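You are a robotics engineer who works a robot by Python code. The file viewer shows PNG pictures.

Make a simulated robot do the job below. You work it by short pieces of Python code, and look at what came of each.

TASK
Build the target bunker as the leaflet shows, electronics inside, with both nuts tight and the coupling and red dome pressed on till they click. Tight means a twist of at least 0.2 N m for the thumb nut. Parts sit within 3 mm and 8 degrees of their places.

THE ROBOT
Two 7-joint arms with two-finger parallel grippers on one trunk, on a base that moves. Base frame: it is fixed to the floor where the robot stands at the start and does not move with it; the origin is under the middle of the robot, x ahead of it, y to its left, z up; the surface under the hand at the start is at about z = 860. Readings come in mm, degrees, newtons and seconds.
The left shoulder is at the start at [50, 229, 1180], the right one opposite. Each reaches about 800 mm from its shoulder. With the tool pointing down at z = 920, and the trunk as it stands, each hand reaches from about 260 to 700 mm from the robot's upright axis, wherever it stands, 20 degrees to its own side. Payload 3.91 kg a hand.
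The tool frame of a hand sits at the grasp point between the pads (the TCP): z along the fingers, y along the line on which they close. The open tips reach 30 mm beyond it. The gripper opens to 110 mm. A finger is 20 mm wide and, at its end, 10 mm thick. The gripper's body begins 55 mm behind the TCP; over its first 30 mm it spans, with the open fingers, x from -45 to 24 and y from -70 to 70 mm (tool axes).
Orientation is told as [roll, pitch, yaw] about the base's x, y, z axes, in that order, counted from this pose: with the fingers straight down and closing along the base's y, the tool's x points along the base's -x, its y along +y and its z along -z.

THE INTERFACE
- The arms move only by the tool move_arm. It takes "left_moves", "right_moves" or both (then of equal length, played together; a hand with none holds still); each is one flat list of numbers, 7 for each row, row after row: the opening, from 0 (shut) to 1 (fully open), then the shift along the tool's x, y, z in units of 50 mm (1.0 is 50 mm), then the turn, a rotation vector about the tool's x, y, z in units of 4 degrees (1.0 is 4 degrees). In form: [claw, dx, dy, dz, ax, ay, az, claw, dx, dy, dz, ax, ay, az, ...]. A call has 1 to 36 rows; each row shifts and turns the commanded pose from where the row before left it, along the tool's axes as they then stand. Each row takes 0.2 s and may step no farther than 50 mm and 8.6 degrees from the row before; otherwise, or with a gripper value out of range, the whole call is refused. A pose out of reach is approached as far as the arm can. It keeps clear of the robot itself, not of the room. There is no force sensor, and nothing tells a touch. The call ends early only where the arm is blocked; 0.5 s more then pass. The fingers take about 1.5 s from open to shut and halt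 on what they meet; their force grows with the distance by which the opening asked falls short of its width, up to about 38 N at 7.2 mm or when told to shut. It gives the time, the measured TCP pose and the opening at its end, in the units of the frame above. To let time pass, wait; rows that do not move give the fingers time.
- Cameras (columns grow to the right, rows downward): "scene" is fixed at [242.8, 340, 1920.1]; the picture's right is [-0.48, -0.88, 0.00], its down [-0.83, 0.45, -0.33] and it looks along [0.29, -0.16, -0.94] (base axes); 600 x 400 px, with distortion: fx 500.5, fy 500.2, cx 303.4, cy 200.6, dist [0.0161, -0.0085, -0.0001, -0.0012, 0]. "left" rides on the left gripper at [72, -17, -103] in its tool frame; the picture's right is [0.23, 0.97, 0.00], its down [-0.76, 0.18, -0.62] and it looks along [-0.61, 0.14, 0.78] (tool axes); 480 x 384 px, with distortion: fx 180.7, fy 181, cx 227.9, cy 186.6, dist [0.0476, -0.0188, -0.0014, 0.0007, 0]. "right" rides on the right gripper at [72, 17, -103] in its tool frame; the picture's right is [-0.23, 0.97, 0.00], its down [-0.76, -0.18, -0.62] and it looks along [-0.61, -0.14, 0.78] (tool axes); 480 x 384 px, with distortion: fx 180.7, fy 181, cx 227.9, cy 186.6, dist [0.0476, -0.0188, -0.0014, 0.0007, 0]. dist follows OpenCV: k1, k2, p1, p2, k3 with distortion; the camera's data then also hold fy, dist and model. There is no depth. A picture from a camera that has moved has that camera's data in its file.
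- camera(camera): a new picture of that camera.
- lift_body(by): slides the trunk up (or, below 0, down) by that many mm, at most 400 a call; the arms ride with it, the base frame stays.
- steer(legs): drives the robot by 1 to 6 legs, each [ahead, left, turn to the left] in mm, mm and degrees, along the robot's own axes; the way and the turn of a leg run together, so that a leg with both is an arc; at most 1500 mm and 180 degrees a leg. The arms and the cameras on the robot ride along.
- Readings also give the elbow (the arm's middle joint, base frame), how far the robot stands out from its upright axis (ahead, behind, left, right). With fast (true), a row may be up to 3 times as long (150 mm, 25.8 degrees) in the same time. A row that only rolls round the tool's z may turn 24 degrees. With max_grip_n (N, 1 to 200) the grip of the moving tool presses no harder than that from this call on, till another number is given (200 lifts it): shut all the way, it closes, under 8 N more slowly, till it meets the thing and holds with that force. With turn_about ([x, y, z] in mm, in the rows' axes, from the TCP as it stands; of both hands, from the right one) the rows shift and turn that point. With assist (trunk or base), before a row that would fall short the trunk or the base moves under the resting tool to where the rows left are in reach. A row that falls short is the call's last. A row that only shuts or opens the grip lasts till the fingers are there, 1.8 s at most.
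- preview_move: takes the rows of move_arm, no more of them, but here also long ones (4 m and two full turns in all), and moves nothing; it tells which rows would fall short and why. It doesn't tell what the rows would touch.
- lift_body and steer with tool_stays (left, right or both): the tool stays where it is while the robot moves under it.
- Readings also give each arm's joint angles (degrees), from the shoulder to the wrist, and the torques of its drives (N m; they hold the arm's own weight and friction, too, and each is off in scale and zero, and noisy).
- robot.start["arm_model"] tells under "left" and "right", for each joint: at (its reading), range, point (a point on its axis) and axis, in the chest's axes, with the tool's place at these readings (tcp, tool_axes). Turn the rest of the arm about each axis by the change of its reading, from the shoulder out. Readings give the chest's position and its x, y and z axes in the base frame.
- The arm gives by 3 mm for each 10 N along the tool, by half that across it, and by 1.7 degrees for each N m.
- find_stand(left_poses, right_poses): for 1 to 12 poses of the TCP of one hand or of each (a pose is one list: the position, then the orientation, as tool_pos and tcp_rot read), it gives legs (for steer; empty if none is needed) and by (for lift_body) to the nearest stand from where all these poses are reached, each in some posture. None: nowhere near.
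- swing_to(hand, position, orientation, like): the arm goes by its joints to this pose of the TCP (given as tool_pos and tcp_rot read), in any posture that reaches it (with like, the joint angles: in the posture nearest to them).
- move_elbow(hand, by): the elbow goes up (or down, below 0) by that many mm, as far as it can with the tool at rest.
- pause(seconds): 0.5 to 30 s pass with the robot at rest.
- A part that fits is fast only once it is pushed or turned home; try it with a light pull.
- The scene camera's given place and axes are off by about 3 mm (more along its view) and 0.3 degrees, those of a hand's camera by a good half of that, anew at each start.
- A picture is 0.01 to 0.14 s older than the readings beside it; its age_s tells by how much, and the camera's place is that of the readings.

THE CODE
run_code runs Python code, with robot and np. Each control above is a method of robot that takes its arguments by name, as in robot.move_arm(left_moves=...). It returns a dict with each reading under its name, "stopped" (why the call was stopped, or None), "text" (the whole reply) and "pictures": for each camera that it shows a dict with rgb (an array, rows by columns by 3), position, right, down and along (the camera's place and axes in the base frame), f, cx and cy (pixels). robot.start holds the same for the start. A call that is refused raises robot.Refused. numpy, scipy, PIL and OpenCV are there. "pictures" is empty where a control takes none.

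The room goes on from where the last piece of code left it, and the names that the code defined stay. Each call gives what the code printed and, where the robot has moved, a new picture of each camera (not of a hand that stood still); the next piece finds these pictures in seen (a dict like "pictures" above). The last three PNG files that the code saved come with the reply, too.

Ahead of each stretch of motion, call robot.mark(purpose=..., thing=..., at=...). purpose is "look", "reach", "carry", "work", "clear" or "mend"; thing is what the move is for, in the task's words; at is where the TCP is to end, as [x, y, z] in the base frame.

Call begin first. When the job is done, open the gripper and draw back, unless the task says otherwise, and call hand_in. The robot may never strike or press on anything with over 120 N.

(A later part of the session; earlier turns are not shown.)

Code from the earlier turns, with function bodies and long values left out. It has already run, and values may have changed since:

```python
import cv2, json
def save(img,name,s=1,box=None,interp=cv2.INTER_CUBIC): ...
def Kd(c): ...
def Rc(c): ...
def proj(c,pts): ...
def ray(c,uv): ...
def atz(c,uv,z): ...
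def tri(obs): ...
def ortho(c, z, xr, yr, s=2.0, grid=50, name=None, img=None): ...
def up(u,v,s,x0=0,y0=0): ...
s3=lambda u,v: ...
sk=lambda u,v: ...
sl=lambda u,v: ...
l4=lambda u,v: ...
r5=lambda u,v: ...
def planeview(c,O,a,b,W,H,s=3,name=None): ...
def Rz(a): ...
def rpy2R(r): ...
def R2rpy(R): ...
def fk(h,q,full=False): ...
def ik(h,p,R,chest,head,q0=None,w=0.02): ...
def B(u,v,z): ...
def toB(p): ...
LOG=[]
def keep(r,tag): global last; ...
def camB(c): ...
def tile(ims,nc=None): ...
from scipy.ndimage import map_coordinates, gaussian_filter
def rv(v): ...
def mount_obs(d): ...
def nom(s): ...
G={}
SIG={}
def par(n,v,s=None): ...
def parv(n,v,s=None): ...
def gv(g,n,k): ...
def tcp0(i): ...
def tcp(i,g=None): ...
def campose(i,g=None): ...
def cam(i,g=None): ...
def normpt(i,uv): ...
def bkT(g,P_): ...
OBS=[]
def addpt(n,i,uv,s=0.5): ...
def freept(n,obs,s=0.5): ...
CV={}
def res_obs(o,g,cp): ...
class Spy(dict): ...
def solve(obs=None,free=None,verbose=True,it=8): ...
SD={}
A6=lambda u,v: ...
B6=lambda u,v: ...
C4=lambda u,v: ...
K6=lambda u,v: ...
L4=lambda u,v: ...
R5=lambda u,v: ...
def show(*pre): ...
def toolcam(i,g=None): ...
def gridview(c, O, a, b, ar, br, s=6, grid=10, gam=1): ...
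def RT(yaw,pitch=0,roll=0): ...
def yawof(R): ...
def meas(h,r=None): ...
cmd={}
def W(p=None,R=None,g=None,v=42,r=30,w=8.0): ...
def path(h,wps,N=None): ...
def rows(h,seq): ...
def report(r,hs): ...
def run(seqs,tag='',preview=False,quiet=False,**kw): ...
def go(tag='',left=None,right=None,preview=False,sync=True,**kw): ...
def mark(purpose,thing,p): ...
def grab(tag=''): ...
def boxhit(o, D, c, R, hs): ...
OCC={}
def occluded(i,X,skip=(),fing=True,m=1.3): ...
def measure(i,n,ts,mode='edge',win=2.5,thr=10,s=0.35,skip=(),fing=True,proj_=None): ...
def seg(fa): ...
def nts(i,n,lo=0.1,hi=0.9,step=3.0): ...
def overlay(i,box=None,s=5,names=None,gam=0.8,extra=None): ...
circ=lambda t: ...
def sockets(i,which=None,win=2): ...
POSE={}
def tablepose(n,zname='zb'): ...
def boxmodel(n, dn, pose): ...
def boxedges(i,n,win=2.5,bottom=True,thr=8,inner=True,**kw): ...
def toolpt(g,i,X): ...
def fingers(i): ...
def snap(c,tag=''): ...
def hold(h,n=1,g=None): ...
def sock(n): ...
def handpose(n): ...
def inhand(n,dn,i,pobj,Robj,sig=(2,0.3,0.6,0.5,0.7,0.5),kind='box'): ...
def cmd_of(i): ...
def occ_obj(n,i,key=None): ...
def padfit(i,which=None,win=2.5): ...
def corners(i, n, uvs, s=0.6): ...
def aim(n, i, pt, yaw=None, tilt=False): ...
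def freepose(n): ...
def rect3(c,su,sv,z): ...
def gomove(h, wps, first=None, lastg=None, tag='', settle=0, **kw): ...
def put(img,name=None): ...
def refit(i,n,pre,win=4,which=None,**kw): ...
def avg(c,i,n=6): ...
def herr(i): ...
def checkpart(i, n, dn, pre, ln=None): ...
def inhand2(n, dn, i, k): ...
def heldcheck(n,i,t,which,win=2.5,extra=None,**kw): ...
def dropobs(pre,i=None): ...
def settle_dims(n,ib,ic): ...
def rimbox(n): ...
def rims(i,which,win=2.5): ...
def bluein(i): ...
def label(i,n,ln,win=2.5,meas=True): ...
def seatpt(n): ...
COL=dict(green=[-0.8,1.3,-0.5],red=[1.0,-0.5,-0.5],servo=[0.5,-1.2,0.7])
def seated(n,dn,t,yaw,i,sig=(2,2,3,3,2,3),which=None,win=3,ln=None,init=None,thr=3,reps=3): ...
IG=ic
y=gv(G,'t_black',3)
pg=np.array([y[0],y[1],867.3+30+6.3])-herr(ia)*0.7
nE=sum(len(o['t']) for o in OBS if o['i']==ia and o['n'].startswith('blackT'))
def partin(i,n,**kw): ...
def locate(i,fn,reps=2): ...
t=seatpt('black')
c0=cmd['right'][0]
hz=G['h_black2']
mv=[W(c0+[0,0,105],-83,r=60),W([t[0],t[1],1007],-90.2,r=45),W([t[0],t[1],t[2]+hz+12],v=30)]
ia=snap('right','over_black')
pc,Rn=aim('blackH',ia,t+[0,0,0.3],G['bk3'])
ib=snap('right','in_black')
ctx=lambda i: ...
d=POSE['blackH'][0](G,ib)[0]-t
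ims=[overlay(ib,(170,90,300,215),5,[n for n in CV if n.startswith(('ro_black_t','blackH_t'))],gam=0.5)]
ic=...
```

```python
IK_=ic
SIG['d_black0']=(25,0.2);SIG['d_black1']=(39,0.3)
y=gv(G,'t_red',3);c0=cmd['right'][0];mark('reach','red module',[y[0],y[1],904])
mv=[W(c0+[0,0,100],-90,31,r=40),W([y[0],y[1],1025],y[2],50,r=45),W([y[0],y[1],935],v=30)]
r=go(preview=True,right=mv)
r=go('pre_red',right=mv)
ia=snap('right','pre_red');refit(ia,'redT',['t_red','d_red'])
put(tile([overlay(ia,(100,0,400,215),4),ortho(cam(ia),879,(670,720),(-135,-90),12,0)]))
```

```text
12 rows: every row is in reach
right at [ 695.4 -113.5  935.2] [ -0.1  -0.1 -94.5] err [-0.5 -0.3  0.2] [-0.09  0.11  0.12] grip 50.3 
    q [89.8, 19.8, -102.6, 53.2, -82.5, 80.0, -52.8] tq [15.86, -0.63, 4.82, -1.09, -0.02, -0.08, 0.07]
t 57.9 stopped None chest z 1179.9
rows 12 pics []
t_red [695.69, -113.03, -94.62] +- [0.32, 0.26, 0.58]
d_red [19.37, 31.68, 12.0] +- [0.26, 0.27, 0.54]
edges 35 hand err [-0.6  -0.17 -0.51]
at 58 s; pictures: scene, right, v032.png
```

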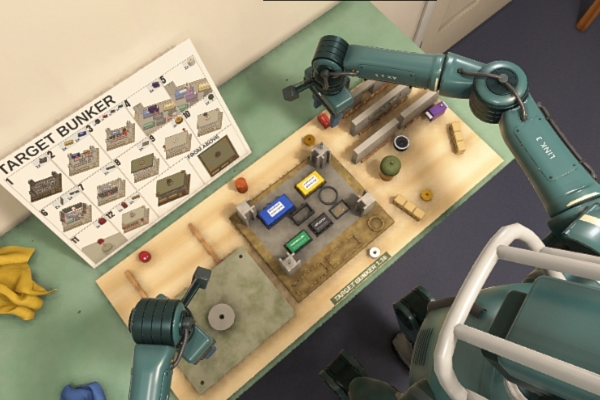

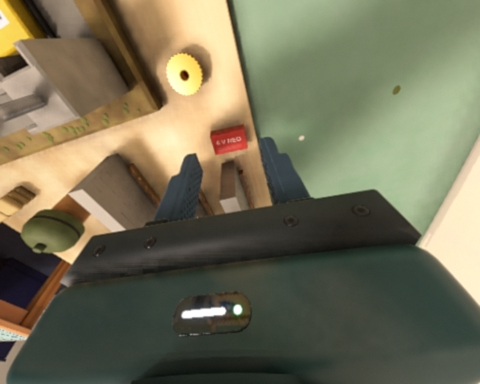

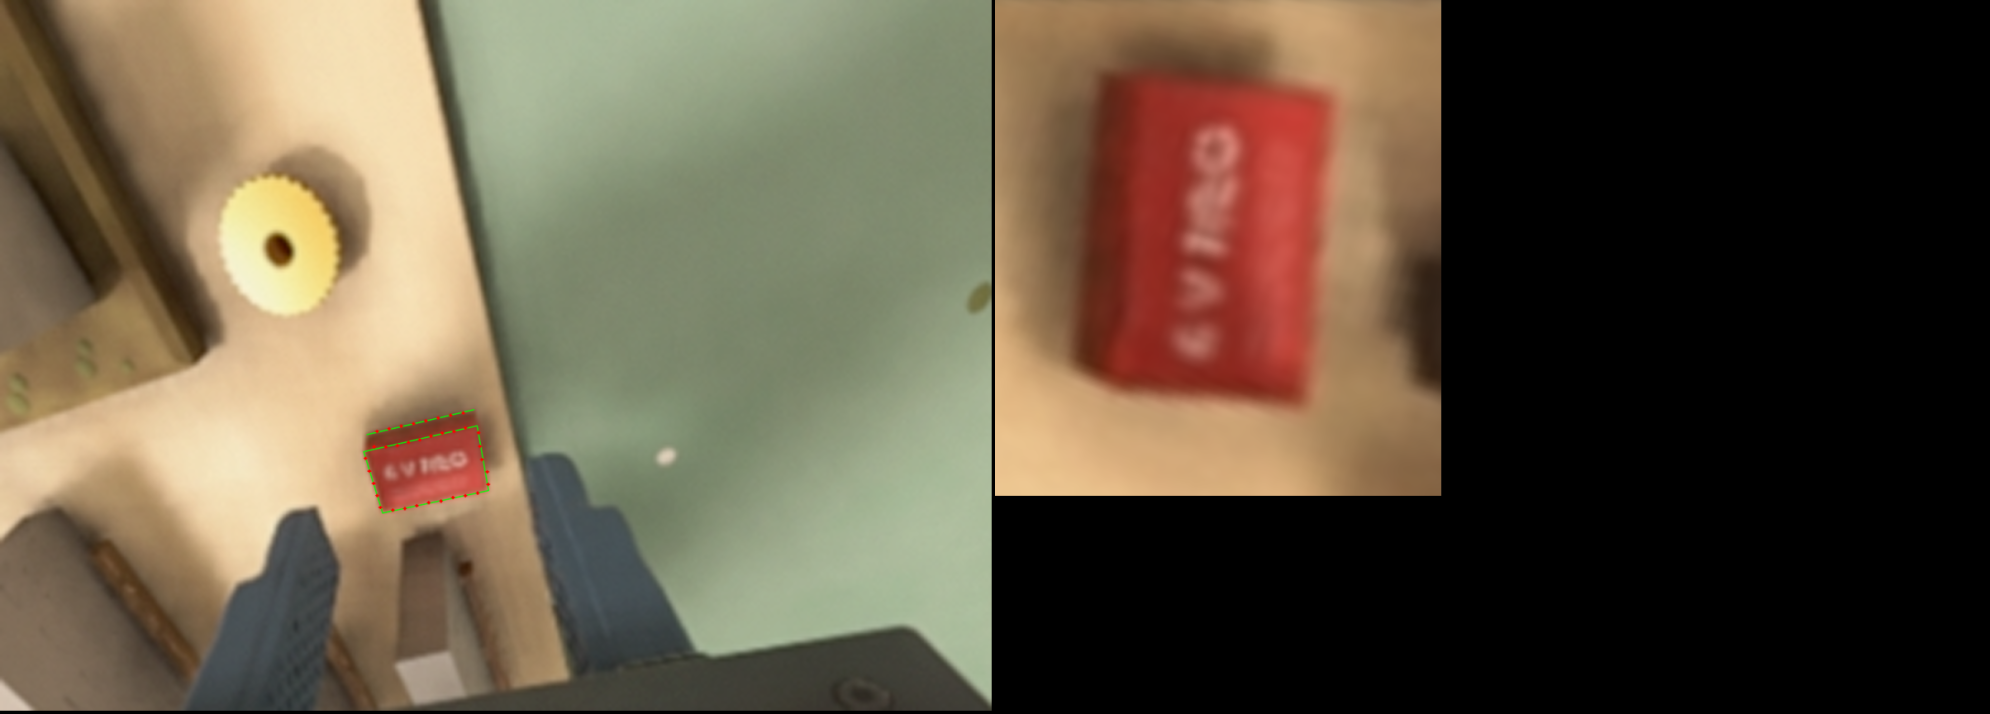

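```python
SIG['d_red0']=(19.8,0.3);SIG['d_red1']=(32,0.3)
y=gv(G,'t_red',3);pg=np.array([y[0],y[1],867.3+30+6.0])+Rz(y[2])@[-2.0,0,0]-herr(ia)*0.7;print(pg)
mark('reach','red module',pg)
r=gomove('right',[W(pg,y[2],46,v=20)])
ib=snap('right','at_red');checkpart(ib,'red','d_red','t_red');dd=gv(G,f'c_red_{ib}_',3)-y;ims=[overlay(ib,(150,60,330,215),4)]
if np.abs(dd[:2]).max()<2 and sum(len(o['t']) for o in OBS if o['i']==ib)>25:
    r=gomove('right',None,first=0);ic=snap('right','grip_red');settle_dims('red',ib,ic);ims.append(overlay(ic,(150,60,330,215),4))
put(tile(ims))
```

```text
[ 696.27135769 -110.91810232  903.65956254]
right at [ 696.3 -110.6  902.9] [ -0.1  -0.1 -94.8] err [ 0.   0.3 -0.8] [-0.09  0.11 -0.18] grip 45.7 
    q [87.7, 18.2, -105.3, 50.9, -81.5, 76.5, -53.3] tq [15.27, -1.17, 4.55, -1.66, -0.05, 0.05, 0.01]
t 59.2 stopped None chest z 1179.2
rows 3 pics []
moved by [-0.41  0.39 -0.33] edges 40 med 0.29
right at [ 696.3 -110.5  902.9] [ -0.2  -0.1 -94.8] err [ 0.   0.4 -0.8] [-0.08  0.21 -0.18] grip 31.2 
    q [87.7, 18.2, -105.3, 50.9, -81.5, 76.5, -53.3] tq [15.94, -0.4, 4.76, -1.19, -0.02, -0.01, 0.04]
t 60.4 stopped None chest z 1179.2
rows 1 pics []
t_red [695.66, -113.12, -94.78] +- [0.28, 0.23, 0.43]
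d_red [19.62, 31.87, 11.53] +- [0.16, 0.17, 0.35]
moved by [0.   0.06 0.2 ] edges 28 med 0.17
in hand [-2.25 -0.05 35.87] [-0.19  0.13 -0.18]
at 60 s; pictures: scene, right, v033.png
```

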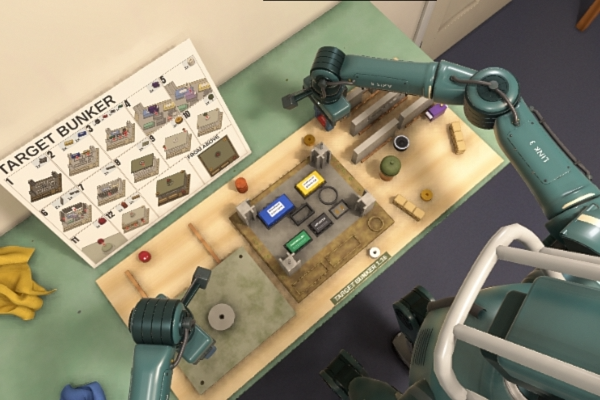

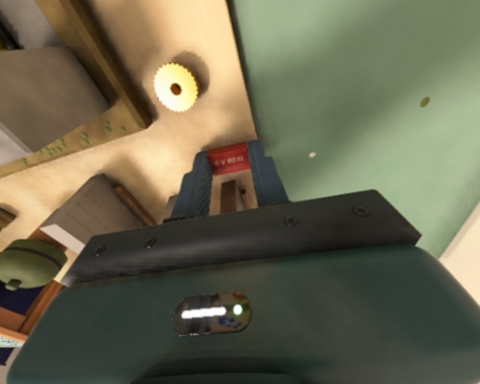

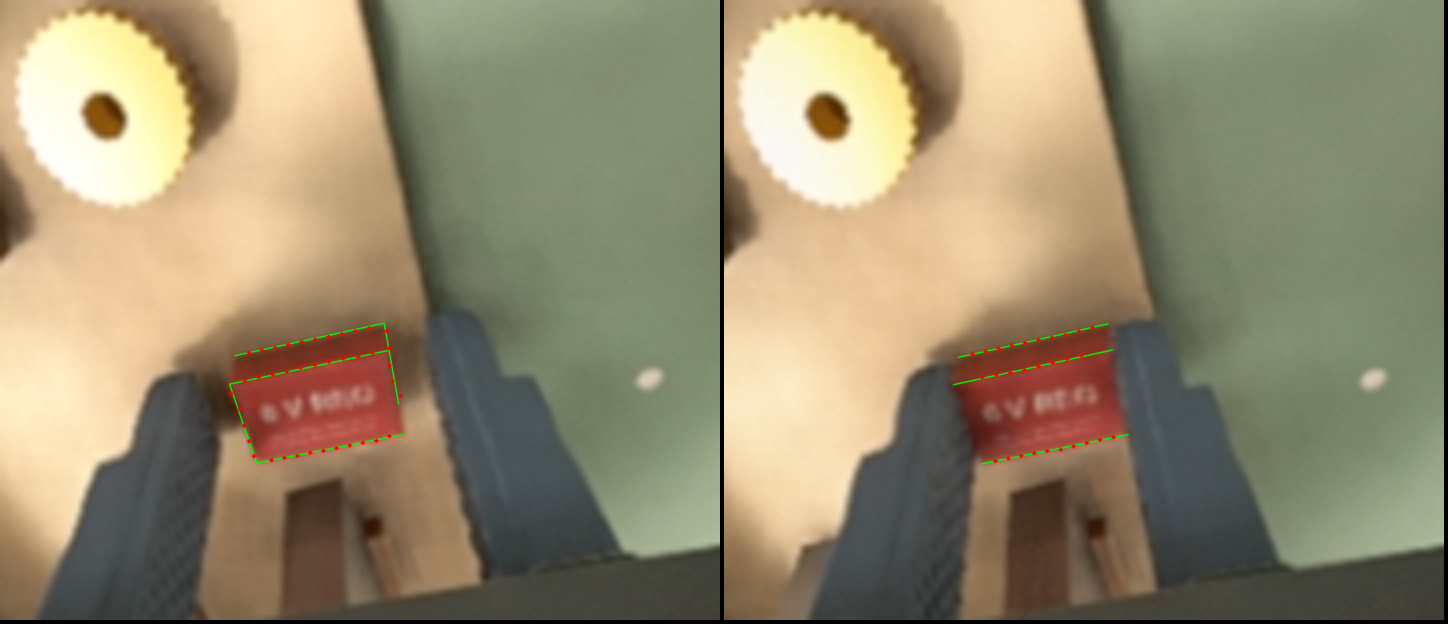

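```python
G['h_red1']=-0.3;SIG['h_red1']=(-0.3,0.3)
t=seatpt('red');c0=cmd['right'][0];hz=G['h_red2']
mv=[W(c0+[0,0,120],-112,r=45),W([t[0]+2.3,t[1],1024],-170,r=50),W([t[0]+2.3,t[1]-0.5,t[2]+hz+12],-180.2,v=30)]
r=go(preview=True,right=mv)
if 'every row' in r['text']:
    mark('carry','red module',[t[0]+2.3,t[1],t[2]+hz])
    r=go('over_red',right=mv);ia=snap('right','over_red');occ_obj('redH',ia)
    parv('z_blackI_',[*seatpt('black'),0,0,-0.25],[0.6,0.6,1,0.5,0.5,0.8]);boxmodel('blackI','d_black',freepose('z_blackI_'))
    ctx=lambda i:(partin(i,'blue'),partin(i,'green'),partin(i,'yellow'),rims(i,['red','yellow']))
    locate(ia,ctx)
    print(POSE['redH'][0](G,ia)[0]-t)
    put(overlay(ia,(130,0,430,215),4,[n for n in CV if n.startswith(('rim_red','rim_ring','redH_t','blackI_t'))],gam=0.6))
```

```text
14 rows: every row is in reach
right at [512.    7.  931.4] [ -0.2  -0.2 179.6] err [ 0.6  0.9 -0.3] [ 0.2  0.2 -0.2] grip 31.2 
    q [99.4, 21.5, -111.6, 101.3, -84.3, 70.7, 77.5] tq [12.94, -0.42, 6.12, -0.82, -0.05, 0.0, 0.01]
t 63.7 stopped None chest z 1177.7
rows 14 pics []
hand err [ 0.77  0.23 -0.39] sd [0.08, 0.11, 0.18]
[ 0.65531661  0.07035514 11.62091637]
at 64 s; pictures: scene, right, v034.png
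```

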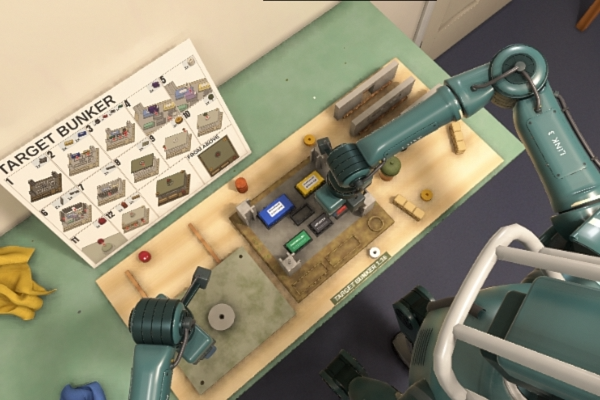

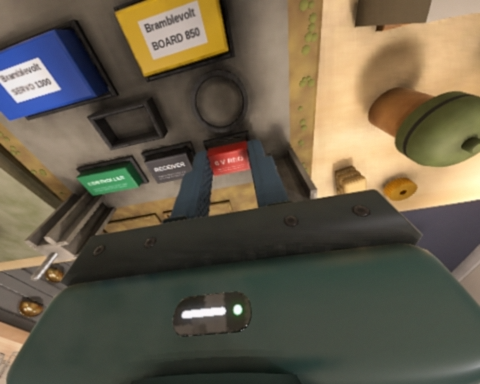

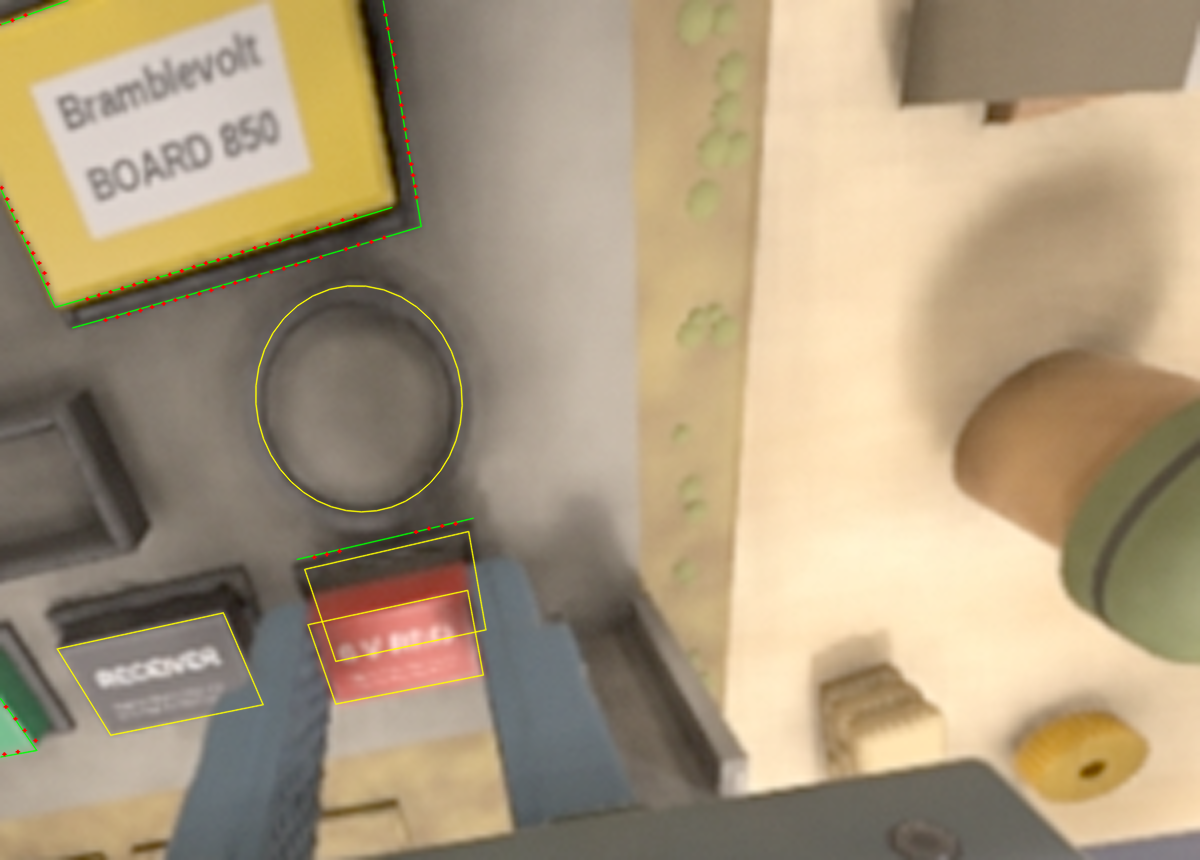

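```python
pc,Rn=aim('redH',ia,t+[0,0,0.5],G['bk3'])
mark('carry','red module',pc)
r=gomove('right',[W(pc+[0,0,7],Rn,v=6,r=2),W(pc,v=4)])
ib=snap('right','in_red');occ_obj('redH',ib)
locate(ib,ctx);d=POSE['redH'][0](G,ib)[0]-t;print(d)
ims=[overlay(ib,(130,110,300,215),5,[n for n in CV if n.startswith(('ro_red_t','redH_t'))],gam=0.5)]
if np.abs(d[:2]).max()<1.2 and d[2]<2.5:
    mark('clear','red module',cmd['right'][0])
    r=gomove('right',None,first=37.5);ic=snap('right','rel_red');locate(ic,ctx)
    seated('red','d_red',t,G['bk3'],ic,win=2.5);ims.append(overlay(ic,(130,110,300,215),5,[n for n in CV if n.startswith(('ro_red_t'))],gam=0.5))
put(tile(ims))
```

```text
right at [511.1   5.7 928.6] [ 0.5 -0.1 66.7] err [ 5.1 -1.1  8. ] [ 0.5   0.2  66.75] grip 31.2 
    q [125.3, -0.4, -146.8, 101.3, -44.8, 38.3, 172.5] tq [11.58, 2.12, 3.11, -3.22, -0.12, 0.08, 0.05]
t 67.5 stopped None chest z 1181.4
rows 26 pics []
hand err [ 3.52 -0.13  8.79] sd [0.38, 0.24, 0.43]
[1.24926743 2.05794963 9.67133072]
at 68 s; pictures: scene, right, v035.png
```

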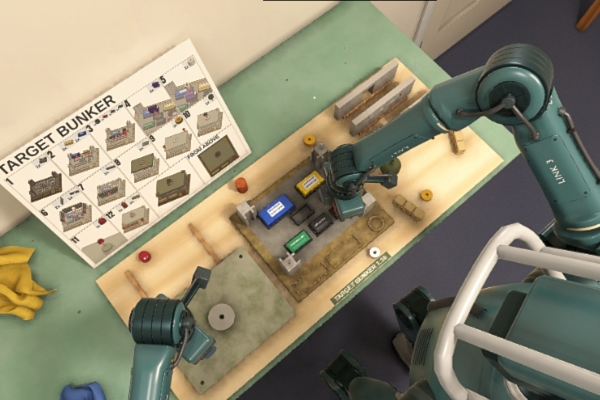

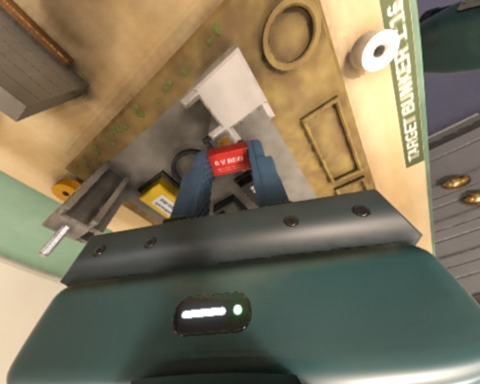

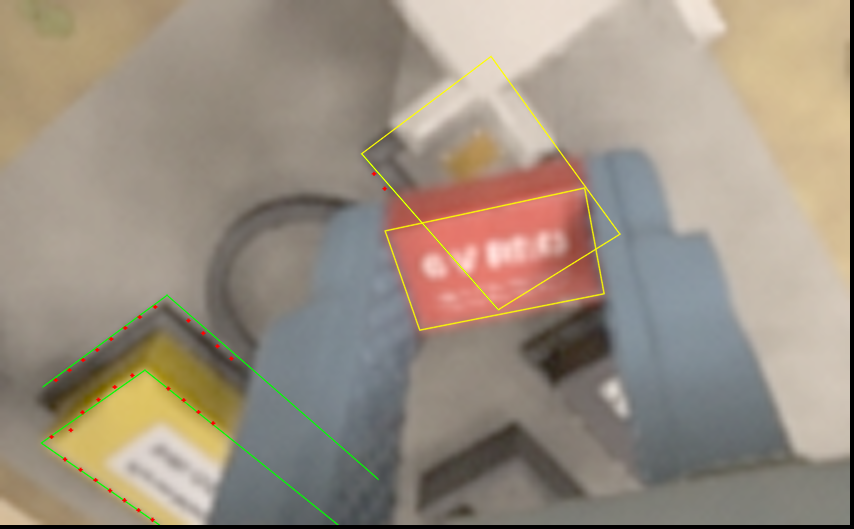

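```python
print(last['text'])
isc=snap('scene','after_turn')
put(tile([overlay(isc,(215,135,405,310),4,[n for n in CV if n.startswith(('rim_red','rim_ring','blackI_t','blueI_t','greenI_t'))]),overlay(ib,(100,0,400,215),3,[n for n in CV if n.startswith(('rim_ring','blackI_t'))])]))
a=LOG[isc]['rgb'].astype(np.float32).mean(2);b=LOG[6]['rgb'].astype(np.float32).mean(2)
for bx in ((270,240,330,305),(228,195,262,230),(340,235,390,270)):
    x0,y0,x1,y1=bx;print(cv2.phaseCorrelate(a[y0:y1,x0:x1],b[y0:y1,x0:x1],cv2.createHanningWindow((x1-x0,y1-y0),cv2.CV_32F)))
```

```text
time: 67.5
left_tool_pos: [395.9, 473.5, 1030.3]
left_tcp_rot: [0.1, 0.1, 110.8]
left_grip_width: 80.0
left_joint angles: [101.6, 72.7, -95.7, 115.6, -84.5, 93.4, -37.4]
left_joint torques: [8.88, -1.97, 6.68, -0.2, -0.01, -0.07, 0.03]
left_elbow: [130.9, 612.1, 1205.1]
right_tool_pos: [500.6, 103.1, 928.6]
right_tcp_rot: [0.5, -0.1, 77.7]
right_grip_width: 31.2
right_joint angles: [125.3, -0.4, -146.8, 101.3, -44.8, 38.3, 172.5]
right_joint torques: [11.58, 2.12, 3.11, -3.22, -0.12, 0.08, 0.05]
right_elbow: [421.4, -75.6, 1346.0]
right hand out of reach, approached as far as the arm can: row 16 (row 16: joint 3, 7 at its end (1 is at the shoulder); short by 1.0 mm and 7.0 degrees)
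right joints allow a turn about the tool's z of: [0.0, -360.0]
trunk travel left (down, up): [-400.0, 103.0]
robot x, y, heading: [76.7, 76.8, 11.1]
stands out: [484.0, 295.0, 583.0, 295.0]
chest position: [74.7, 74.3, 1181.4]
chest axes: [[0.9815, 0.1913, 0.0001], [-0.1913, 0.9815, -0.0001], [-0.0001, 0.0001, 1.0]]
((0.007230171518052941, -0.02832185470496995), 0.9907833362067188)
((0.1443257094275232, -0.039824007031370456), 0.8800767512969029)
((0.01976472766496684, 0.023123301266927854), 1.0337113695674471)
at 68 s; pictures: v036.png
```

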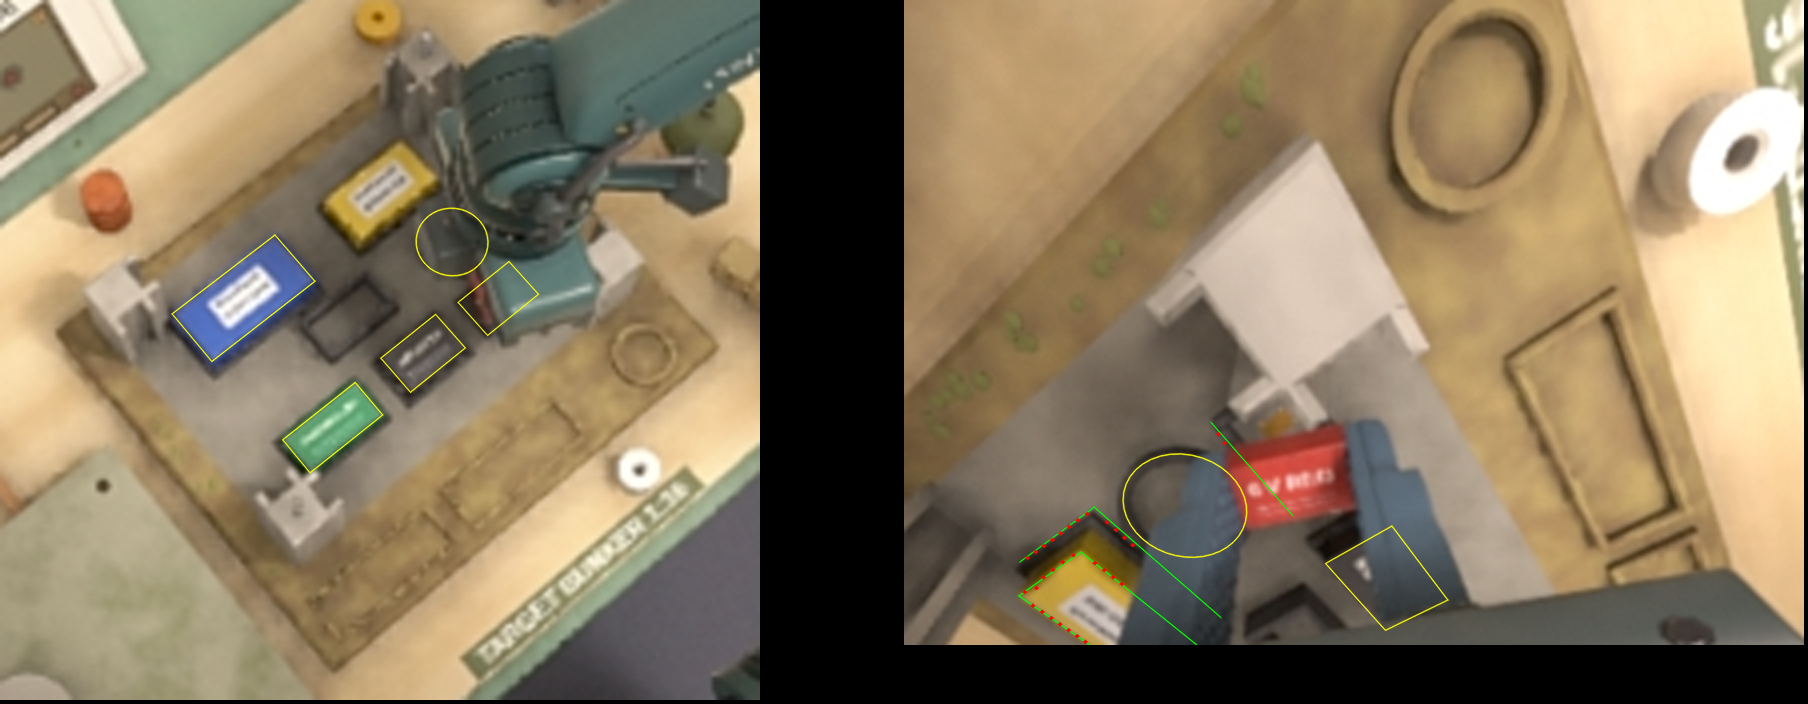

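```python
print(robot.preview_move(right_moves=[0,0,0,0,0,0,0])['text'])
print(robot.preview_move(right_moves=[0,0,0,0,0,0,3])['text'])
def aim(n,i,pt,yaw=None,tilt=False,maxturn=10):
    p,R=POSE[n][0](G,i);pt_,Rt=tcp(i);pc,Rcm=cmd_of(i)
    y=np.degrees(np.arctan2(R[1,0],R[0,0]))
    dy=0 if yaw is None else (yaw-y+45)%90-45
    assert abs(dy)<maxturn,dy
    D=Rz(y+dy)@R.T if tilt else Rz(dy)
    return np.array(pt,float)-D@(p-pt_)-(pt_-pc),D@Rcm
_run=run
def run(seqs,tag='',preview=False,maxrows=None,**kw):
    if preview: return _run(seqs,tag,True,**kw)
    N=max(len(s) for s in seqs.values())
    assert maxrows is None or N<=maxrows,('too many rows',N)
    if N>3:
        pv=robot.preview_move(**{h+'_moves':rows(h,(s+[s[-1]]*(N-len(s)))[:36]) for h,s in seqs.items()})['text']
        assert 'every row is in reach' in pv,pv
    r=_run(seqs,tag,False,**kw)
    if 'out of reach' in r['text'] or r['stopped']: print('!!!',r['text'])
    return r
print(tcp(ib)[0],R2rpy(tcp(ib)[1]))
```

```text
every row is in reach
right hand would fall short: row 1 (row 1: joint 3, 7 at its end (1 is at the shoulder); short by 1.0 mm and 11.0 degrees; another posture of the arm reaches the last pose; with assist the robot looks for a place from which the rows are in reach)
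[509.47704916   6.60502299 929.34282281] [ 4.59104531e-01 -2.44165897e-02  6.66980898e+01]
at 68 s; pictures: scene
```

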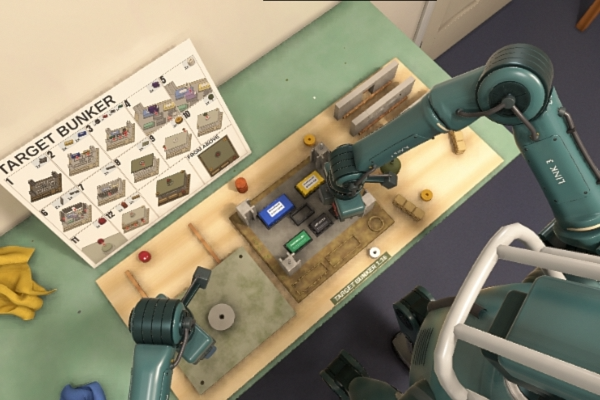

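```python
OBS[:]=[o for o in OBS if o['i']!=ib]
p0,R0_=tcp0(ib);cmd['right']=[p0.copy(),R0_.copy(),0.0];print(p0,R2rpy(R0_))
mark('mend','red module',[t[0]+2.3,t[1],t[2]+hz])
mv=[W(p0+[3,3,24],90,r=10,w=8.5),W([t[0]+4,t[1]+2,953],160,r=10,w=8.5),W([t[0]+1.8,t[1]-0.5,t[2]+hz+12],179.8,v=15,w=8.5)]
r=go('over_red',right=mv,maxrows=18);ia=snap('right','over_red');occ_obj('redH',ia)
locate(ia,ctx,3);print(R2rpy(tcp(ia)[1]))
k=f'h_red';h0=gv(G,k,6);boxedges(ia,'redH',2.5,bottom=False,proj_=COL['red'],thr=3);solve(obs=[o for o in OBS if o['i']==ia],verbose=False,free=['h_red0']);print(gv(G,k,6)-h0)
print(POSE['redH'][0](G,ia)[0]-t)
put(overlay(ia,(130,0,430,215),4,[n for n in CV if n.startswith(('rim_red','rim_ring','redH_t','blackI_t'))],gam=0.6))
```

```text
[510.28798937   6.40086776 929.01025059] [ 4.59108950e-01 -2.70061319e-02  6.67070331e+01]
right at [511.1   7.9 931. ] [ 1.000e-01 -2.000e-01  1.794e+02] err [ 0.2  1.8 -0.7] [-0.1  0.2 -0.4] grip 31.2 
    q [110.1, 15.8, -125.0, 101.3, -73.8, 59.0, 75.4] tq [12.42, 0.12, 5.22, -2.06, -0.02, -0.03, 0.0]
t 71.0 stopped None chest z 1179.0
rows 15 pics []
hand err [0.34 0.84 0.25] sd [0.08, 0.11, 0.18]
[ 1.36152457e-01 -2.78513945e-01  1.79434679e+02]
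[0.03012545 0.         0.         0.         0.         0.        ]
[-0.25864748  0.57550238 12.26401073]
at 71 s; pictures: scene, right, v037.png
```

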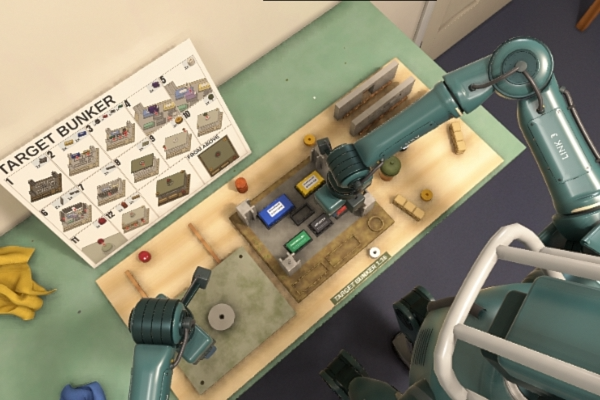

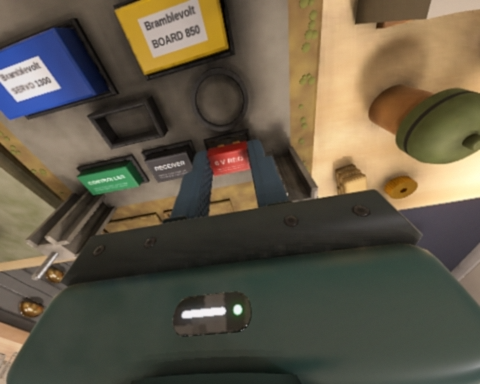

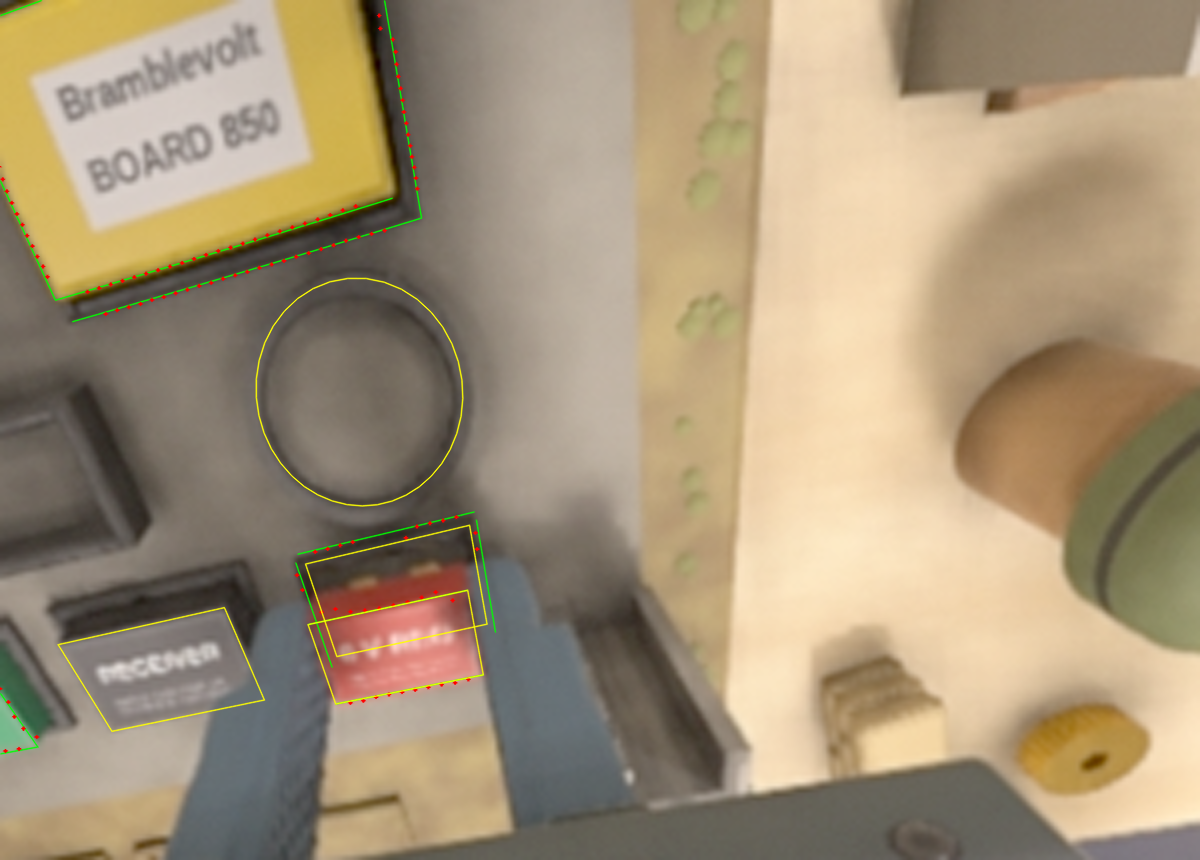

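```python
pc,Rn=aim('redH',ia,t+[0,0,0.5],G['bk3']);print(pc-cmd['right'][0],yawof(Rn))
mark('carry','red module',pc)
r=gomove('right',[W(pc+[0,0,7],Rn,v=6,r=2),W(pc,v=4)],maxrows=6)
ib=snap('right','in_red');occ_obj('redH',ib)
locate(ib,ctx);d=POSE['redH'][0](G,ib)[0]-t;print(d)
ims=[overlay(ib,(130,110,300,215),5,[n for n in CV if n.startswith(('ro_red_t','redH_t'))],gam=0.5)]
if np.abs(d[:2]).max()<1.2 and d[2]<2.5:
    mark('clear','red module',cmd['right'][0])
    r=gomove('right',None,first=37.5);ic=snap('right','rel_red');locate(ic,ctx)
    seated('red','d_red',t,G['bk3'],ic,win=2.5);ims.append(overlay(ic,(130,110,300,215),5,[n for n in CV if n.startswith(('ro_red_t'))],gam=0.5))
put(tile(ims))
```

```text
[  0.25993641  -0.56217907 -11.76401073] -179.88131746285455
right at [511.9   6.  919.6] [  0.2  -0.3 180. ] err [ 0.7  0.5 -0.3] [-0.2   0.3  -0.12] grip 31.2 
    q [108.8, 15.5, -125.7, 100.8, -75.0, 58.0, 75.1] tq [12.36, -0.34, 5.27, -2.25, -0.09, 0.1, 0.06]
t 72.3 stopped None chest z 1179.0
rows 4 pics []
hand err [0.45 0.9  0.98] sd [0.08, 0.11, 0.18]
[0.05427029 0.02061426 1.2299807 ]
right at [511.9   6.  919.6] [  0.2  -0.3 180. ] err [ 0.7  0.5 -0.3] [-0.2   0.3  -0.12] grip 37.2 
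    q [108.8, 15.5, -125.7, 100.8, -75.0, 58.1, 75.1] tq [12.59, 0.34, 4.99, -1.99, -0.05, -0.01, 0.03]
t 72.8 stopped None chest z 1179.0
rows 1 pics []
hand err [0.43 0.89 0.72] sd [0.08, 0.11, 0.17]
red off its place by [ 0.94 -0.46  1.23 -0.39  1.55  0.46] hand err [0.43 0.89 0.71]
at 73 s; pictures: scene, right, v038.png
```

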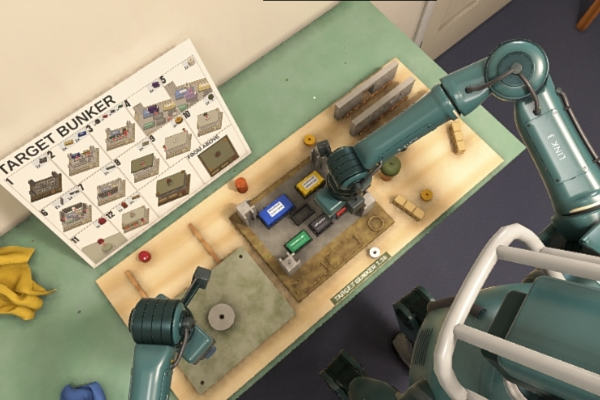

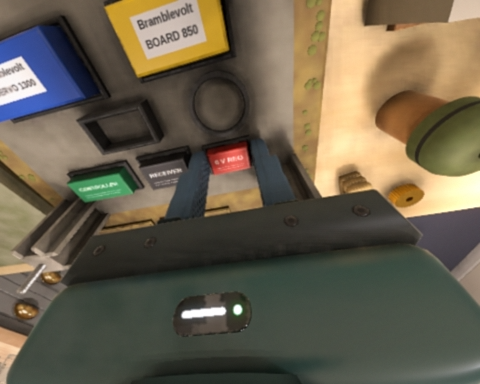

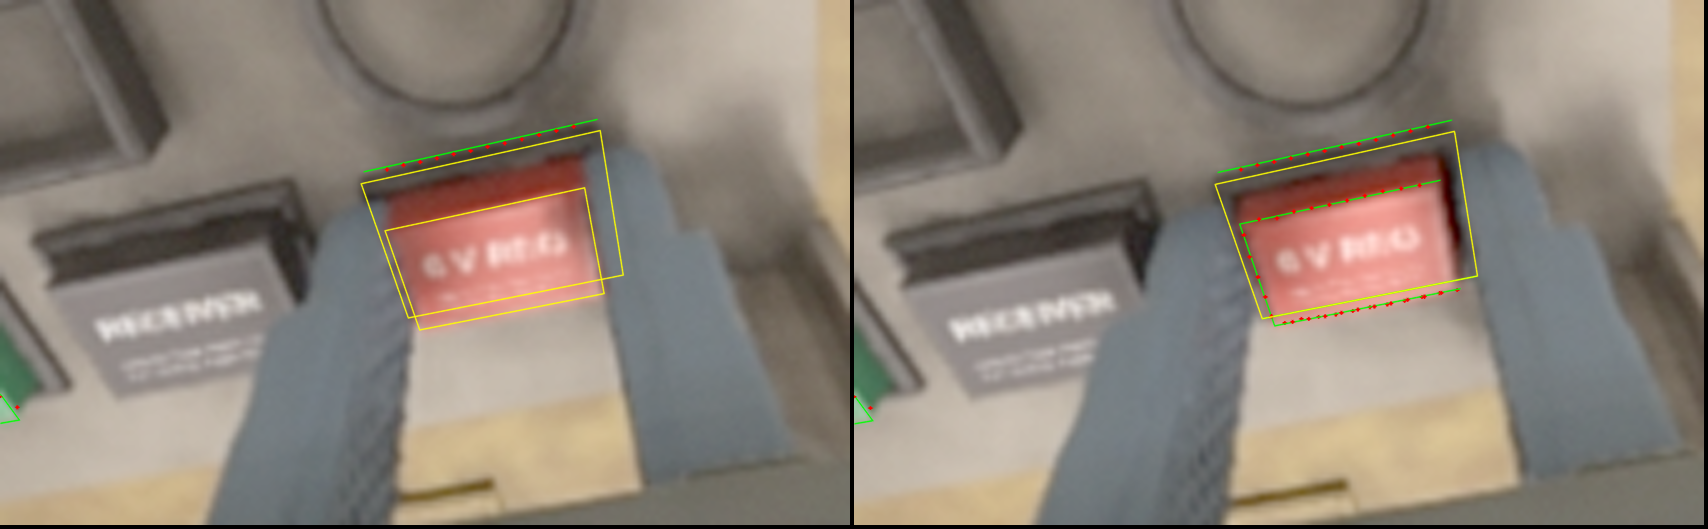

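```python
IR=ic;OCC['red_in']=(seatpt('red')+[0,0,6],0,(10,16,6),ic+1,1e9);OCC['black_in']=(seatpt('black')+[0,0,6],0,(12.5,19.5,6.5),ic+1,1e9)
def cylmodel(n,dn,pose):
    # dn: radius, height
    POSE[n]=(pose,dn)
    def f(g,t,i,top):
        p,R=pose(g,i);return (circ(np.asarray(t))*g[dn+'0']+[0,0,g[dn+'1']*top])@R.T+p
    CV[n+'_t']=lambda g,t,i:f(g,t,i,1);CV[n+'_b']=lambda g,t,i:f(g,t,i,0)
def cyledges(i,n,win=2.5,top='all',bottom=True,thr=8,N=40,**kw):
    pose,dn=POSE[n];p,R=pose(G,i);o=R.T@(campose(i)[0]-p);ts=np.arange(N)/N;nr=circ(ts)
    face=(nr@o-G[dn+'0'])/np.linalg.norm(o)
    kw.setdefault('skip',(n,))
    measure(i,n+'_t',ts if top=='all' else ts[face<0],'edge',win,thr,**kw)
    if bottom and (face>0.08).sum()>2: measure(i,n+'_b',ts[face>0.08],'edge',win,thr,s=0.6,**kw)
def cpose(n,z='zb'): return lambda g,i:(np.array([g[n+'0'],g[n+'1'],g[z]]),np.eye(3))
for i,d in enumerate(LOG): print(i,d['cam'][0],d['tag'],end='; ')
parv('d_spk',[17.3,14],[1,4]);parv('t_spk',[540.5,-209.5]);cylmodel('spkT','d_spk',cpose('t_spk'))
for rep in range(3):
    for i in (4,7,25): cyledges(i,'spkT',3 if rep==0 else 2)
    solve(obs=[o for o in OBS if o['n'].startswith('spkT')],verbose=False,free=['t_spk','d_spk'])
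show('t_spk','d_spk')
y=gv(G,'t_spk',2);c0=cmd['right'][0];mark('reach','speaker',[y[0],y[1],904])
r=go('pre_spk',right=[W(c0+[0,0,85],180,39,r=35),W([y[0],y[1],1003],180,50,r=45),W([y[0],y[1],938],v=30)],maxrows=14)
ia=snap('right','pre_spk')
for rep in range(2):
    cyledges(ia,'spkT',3 if rep==0 else 2);solve(obs=[o for o in OBS if o['n'].startswith('spkT')],verbose=False,free=['t_spk','d_spk',f'i{ia}_'])
show('t_spk','d_spk');print(herr(ia),ia)
put(tile([overlay(ia,(130,0,480,215),4),overlay(25,(250,100,350,190),4)]))
```

```text
0 s start; 1 r start; 2 l start; 3 s stand; 4 r stand; 5 l stand; 6 s pre_blue; 7 r pre_blue; 8 l pre_blue; 9 l grip_blue; 10 l over_blue; 11 l rest_blue; 12 l regrip_blue; 13 l regrip_blue; 14 l seat_blue; 15 l seat_blue; 16 l seat_blue; 17 l seat_blue; 18 l seat_blue; 19 l pre_yellow; 20 l at_yellow; 21 l grip_yellow; 22 l over_yellow; 23 l in_yellow; 24 l rel_yellow; 25 r at_green; 26 l wait; 27 r grip_green; 28 r over_green; 29 r in_green; 30 r rel_green; 31 r pre_black; 32 r at_black; 33 r grip_black; 34 r over_black; 35 r in_black; 36 r rel_black; 37 r pre_red; 38 r at_red; 39 r grip_red; 40 r over_red; 41 r in_red; 42 s after_turn; 43 r over_red; 44 r in_red; 45 r rel_red; t_spk [540.56, -208.45] +- [0.22, 0.27]
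d_spk [16.09, 12.49] +- [0.15, 0.59]
right at [ 538.7 -207.1  938.6] [ 1.000e-01 -1.000e-01 -1.799e+02] err [-1.9  1.4  0.6] [-0.1  0.1  0.1] grip 50.2 
    q [108.0, 51.7, -123.3, 104.1, -83.4, 69.3, 48.0] tq [11.87, -2.21, 5.79, -0.93, -0.03, -0.03, 0.1]
t 75.4 stopped None chest z 1180.7
rows 10 pics []
t_spk [540.32, -208.15] +- [0.19, 0.22]
d_spk [15.9, 13.17] +- [0.12, 0.48]
[-1.6063641   1.45103631  0.96695176] 46
at 75 s; pictures: scene, right, v039.png
```

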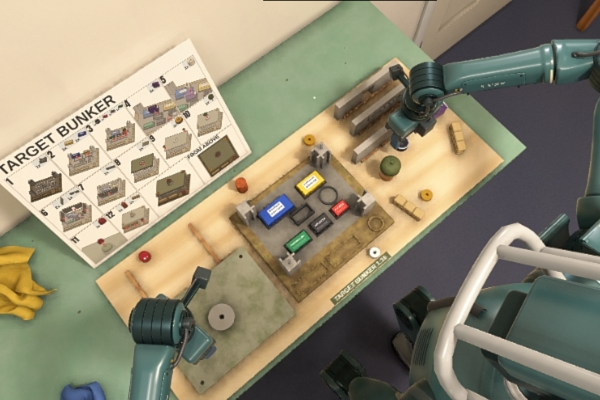

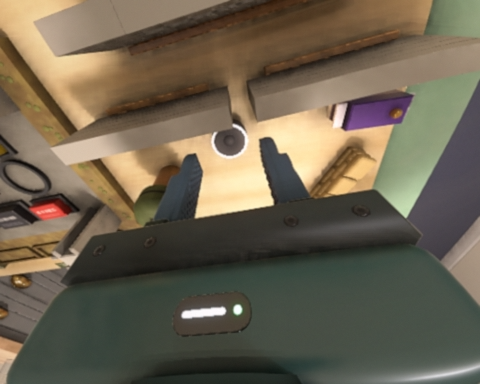

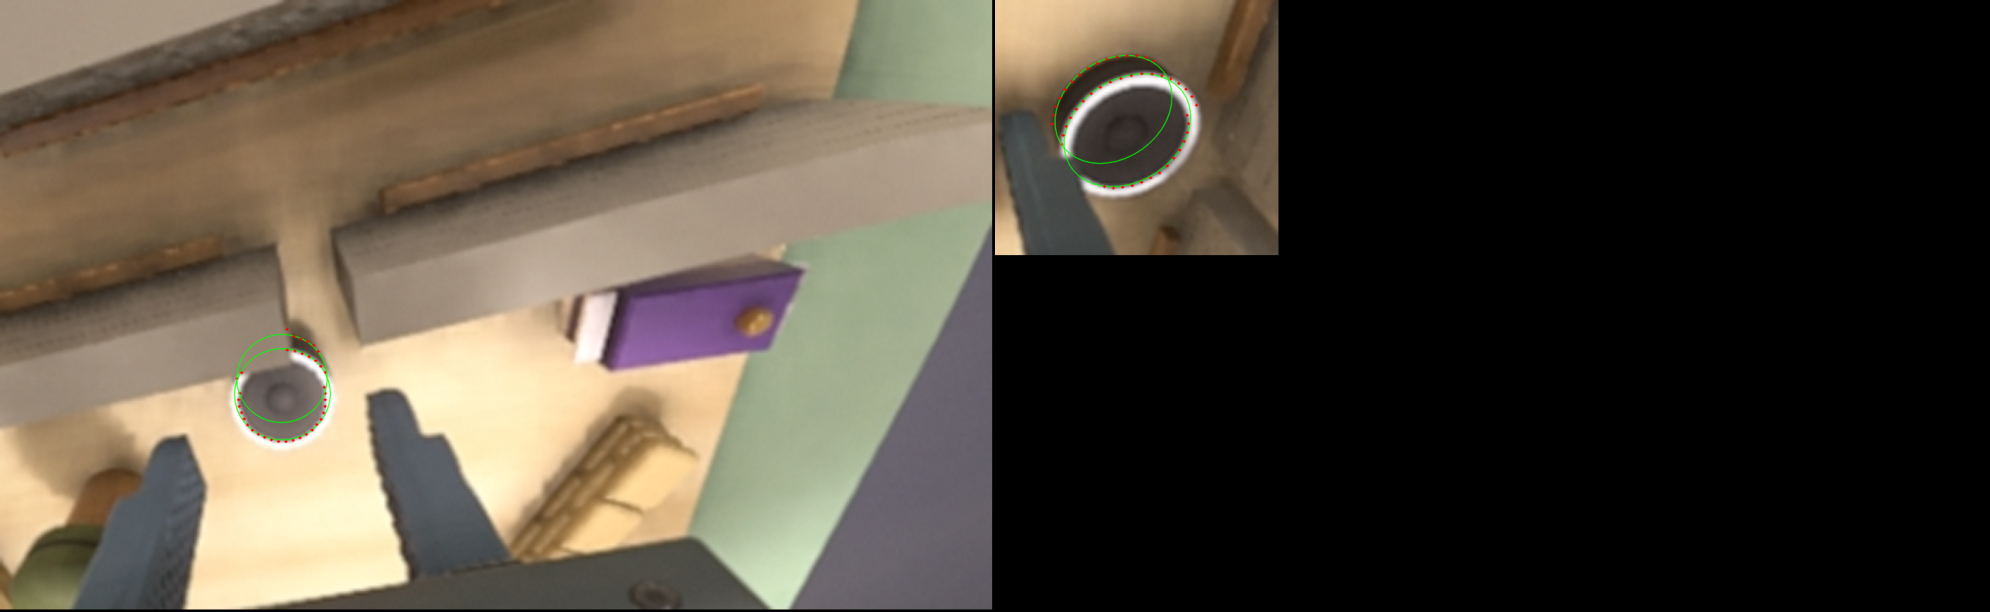

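```python
def measure(i,n,ts,mode='edge',win=2.5,thr=10,s=0.35,skip=(),fing=True,proj_=None,pol=0):
    OBS[:]=[o for o in OBS if not(o['k']=='c' and o['n']==n and o['i']==i)]
    ts=np.array(ts,float)
    if len(ts)==0: return 0
    c=cam(i);F=CV[n];X=F(G,ts,i);a=proj(c,X);b=proj(c,F(G,ts+1e-3,i))
    t=b-a;t/=np.linalg.norm(t,axis=1,keepdims=True);nr=np.c_[-t[:,1],t[:,0]]
    Hh,Ww=c['rgb'].shape[:2]
    ok=np.isfinite(a).all(1)&np.isfinite(b).all(1)&(a[:,0]>4)&(a[:,0]<Ww-5)&(a[:,1]>3)&(a[:,1]<Hh-5)&~occluded(i,X,skip,fing)
    ext=win+(1.5 if mode=='edge' else 5);k=np.arange(-ext,ext+.01,0.25);T=[];U=[]
    if 'flt' not in LOG[i]: LOG[i]['flt']=c['rgb'].astype(np.float32)
    im=LOG[i]['flt']
    for j in np.where(ok)[0]:
        q=a[j]+k[:,None,None]*nr[j]+np.array([-1.,0,1])[None,:,None]*t[j]
        pr=cv2.remap(im,q[...,0].astype(np.float32),q[...,1].astype(np.float32),cv2.INTER_CUBIC).mean(1)
        if mode=='edge':
            gr=gaussian_filter(pr,(2,0),order=(1,0))*4
            if pol: gm=pol*(gr@np.array(proj_ if proj_ is not None else [.58,.58,.58]))
            else: gm=np.linalg.norm(gr,axis=1) if proj_ is None else np.abs(gr@np.array(proj_))
            m=np.argmax(gm*(abs(k)<=win)*np.exp(-0.5*(k/(1.3*win))**2))
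            while 0<m<len(k)-1 and max(gm[m-1],gm[m+1])>gm[m]: m+=1 if gm[m+1]>gm[m-1] else -1
            if abs(k[m])>win or gm[m]<thr: continue
            e=k[m]+0.25*0.5*(gm[m-1]-gm[m+1])/(gm[m-1]-2*gm[m]+gm[m+1])
        else:
            y=gaussian_filter(pr.mean(1),1)*(-1 if pol>0 else 1);m=np.argmin(np.where(abs(k)<=win,y,1e9))
            l=y[:m+1].max();r_=y[m:].max()
            if min(l,r_)-y[m]<thr*2: continue
            ll=(l+y[m])/2;lr=(r_+y[m])/2;m1=m;m2=m
            while y[m1]<ll:m1-=1
            while y[m2]<lr:m2+=1
            e=(k[m1]+0.25*(y[m1]-ll)/(y[m1]-y[m1+1])+k[m2]-0.25*(y[m2]-lr)/(y[m2]-y[m2-1]))/2
            if abs(e)>win: continue
        T.append(ts[j]);U.append(a[j]+e*nr[j])
    if len(T)>=2: OBS.append(dict(k='c',n=n,i=i,t=np.array(T),x=normpt(i,U),uv=np.array(U),s=s*max(1,np.sqrt(len(T)/4))))
    return len(T)
def ring(n,base,rp,zp):
    # a circle of radius rp at height zp on the model base
    def f(g,t,i):
        p,R=POSE[base][0](g,i);return (circ(np.asarray(t))*g[rp]+[0,0,g[zp]])@R.T+p
    CV[n]=f
T40=np.arange(40)/40
for k,(c,l) in dict(sideL=((574,-153),62),sideR=((574,-289),62),front=((631,-230),94),rear=((688,-230),94)).items(): OCC['w'+k]=((*c,898),0,(7.5,l,31),0,1e9)
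dropobs('spkT');par('spk_ri',14.2,2);G['d_spk0']=17.2;G['t_spk0']=541;G['t_spk1']=-209
def spk(i,n):
    ring(n+'_i',n,'spk_ri','d_spk1');measure(i,n+'_i',T40,'edge',3,15,pol=1)
    p,R=POSE[n][0](G,i);o=campose(i)[0]-p;face=(circ(T40)@(R.T@o)-17)/np.linalg.norm(o)
    measure(i,n+'_t',T40,'edge',1.5,15,pol=-1)
    if n=='spkT': measure(i,n+'_b',T40[face>0.1],'edge',2,10,pol=1,s=0.6)
for rep in range(3):
    for i in (4,7,25,ia): spk(i,'spkT')
    solve(obs=[o for o in OBS if o['n'].startswith('spkT')],verbose=False,free=['t_spk','d_spk','spk_ri',f'i{ia}_'])
show('t_spk','d_spk','spk_ri');print(herr(ia))
y=gv(G,'t_spk',2);pg=np.array([y[0],y[1],867.3+30+6.5])-herr(ia)*0.8;print(pg)
put(tile([overlay(ia,(180,100,280,190),4),overlay(25,(250,100,350,190),4)]))
```

```text
t_spk [540.56, -209.17] +- [0.17, 0.21]
d_spk [17.17, 14.65] +- [0.11, 0.43]
spk_ri [14.36] +- [0.1]
[-0.4530591   0.24208736  0.2614583 ]
[ 540.9254725  -209.3686619   903.59083336]
at 75 s; pictures: v040.png
```

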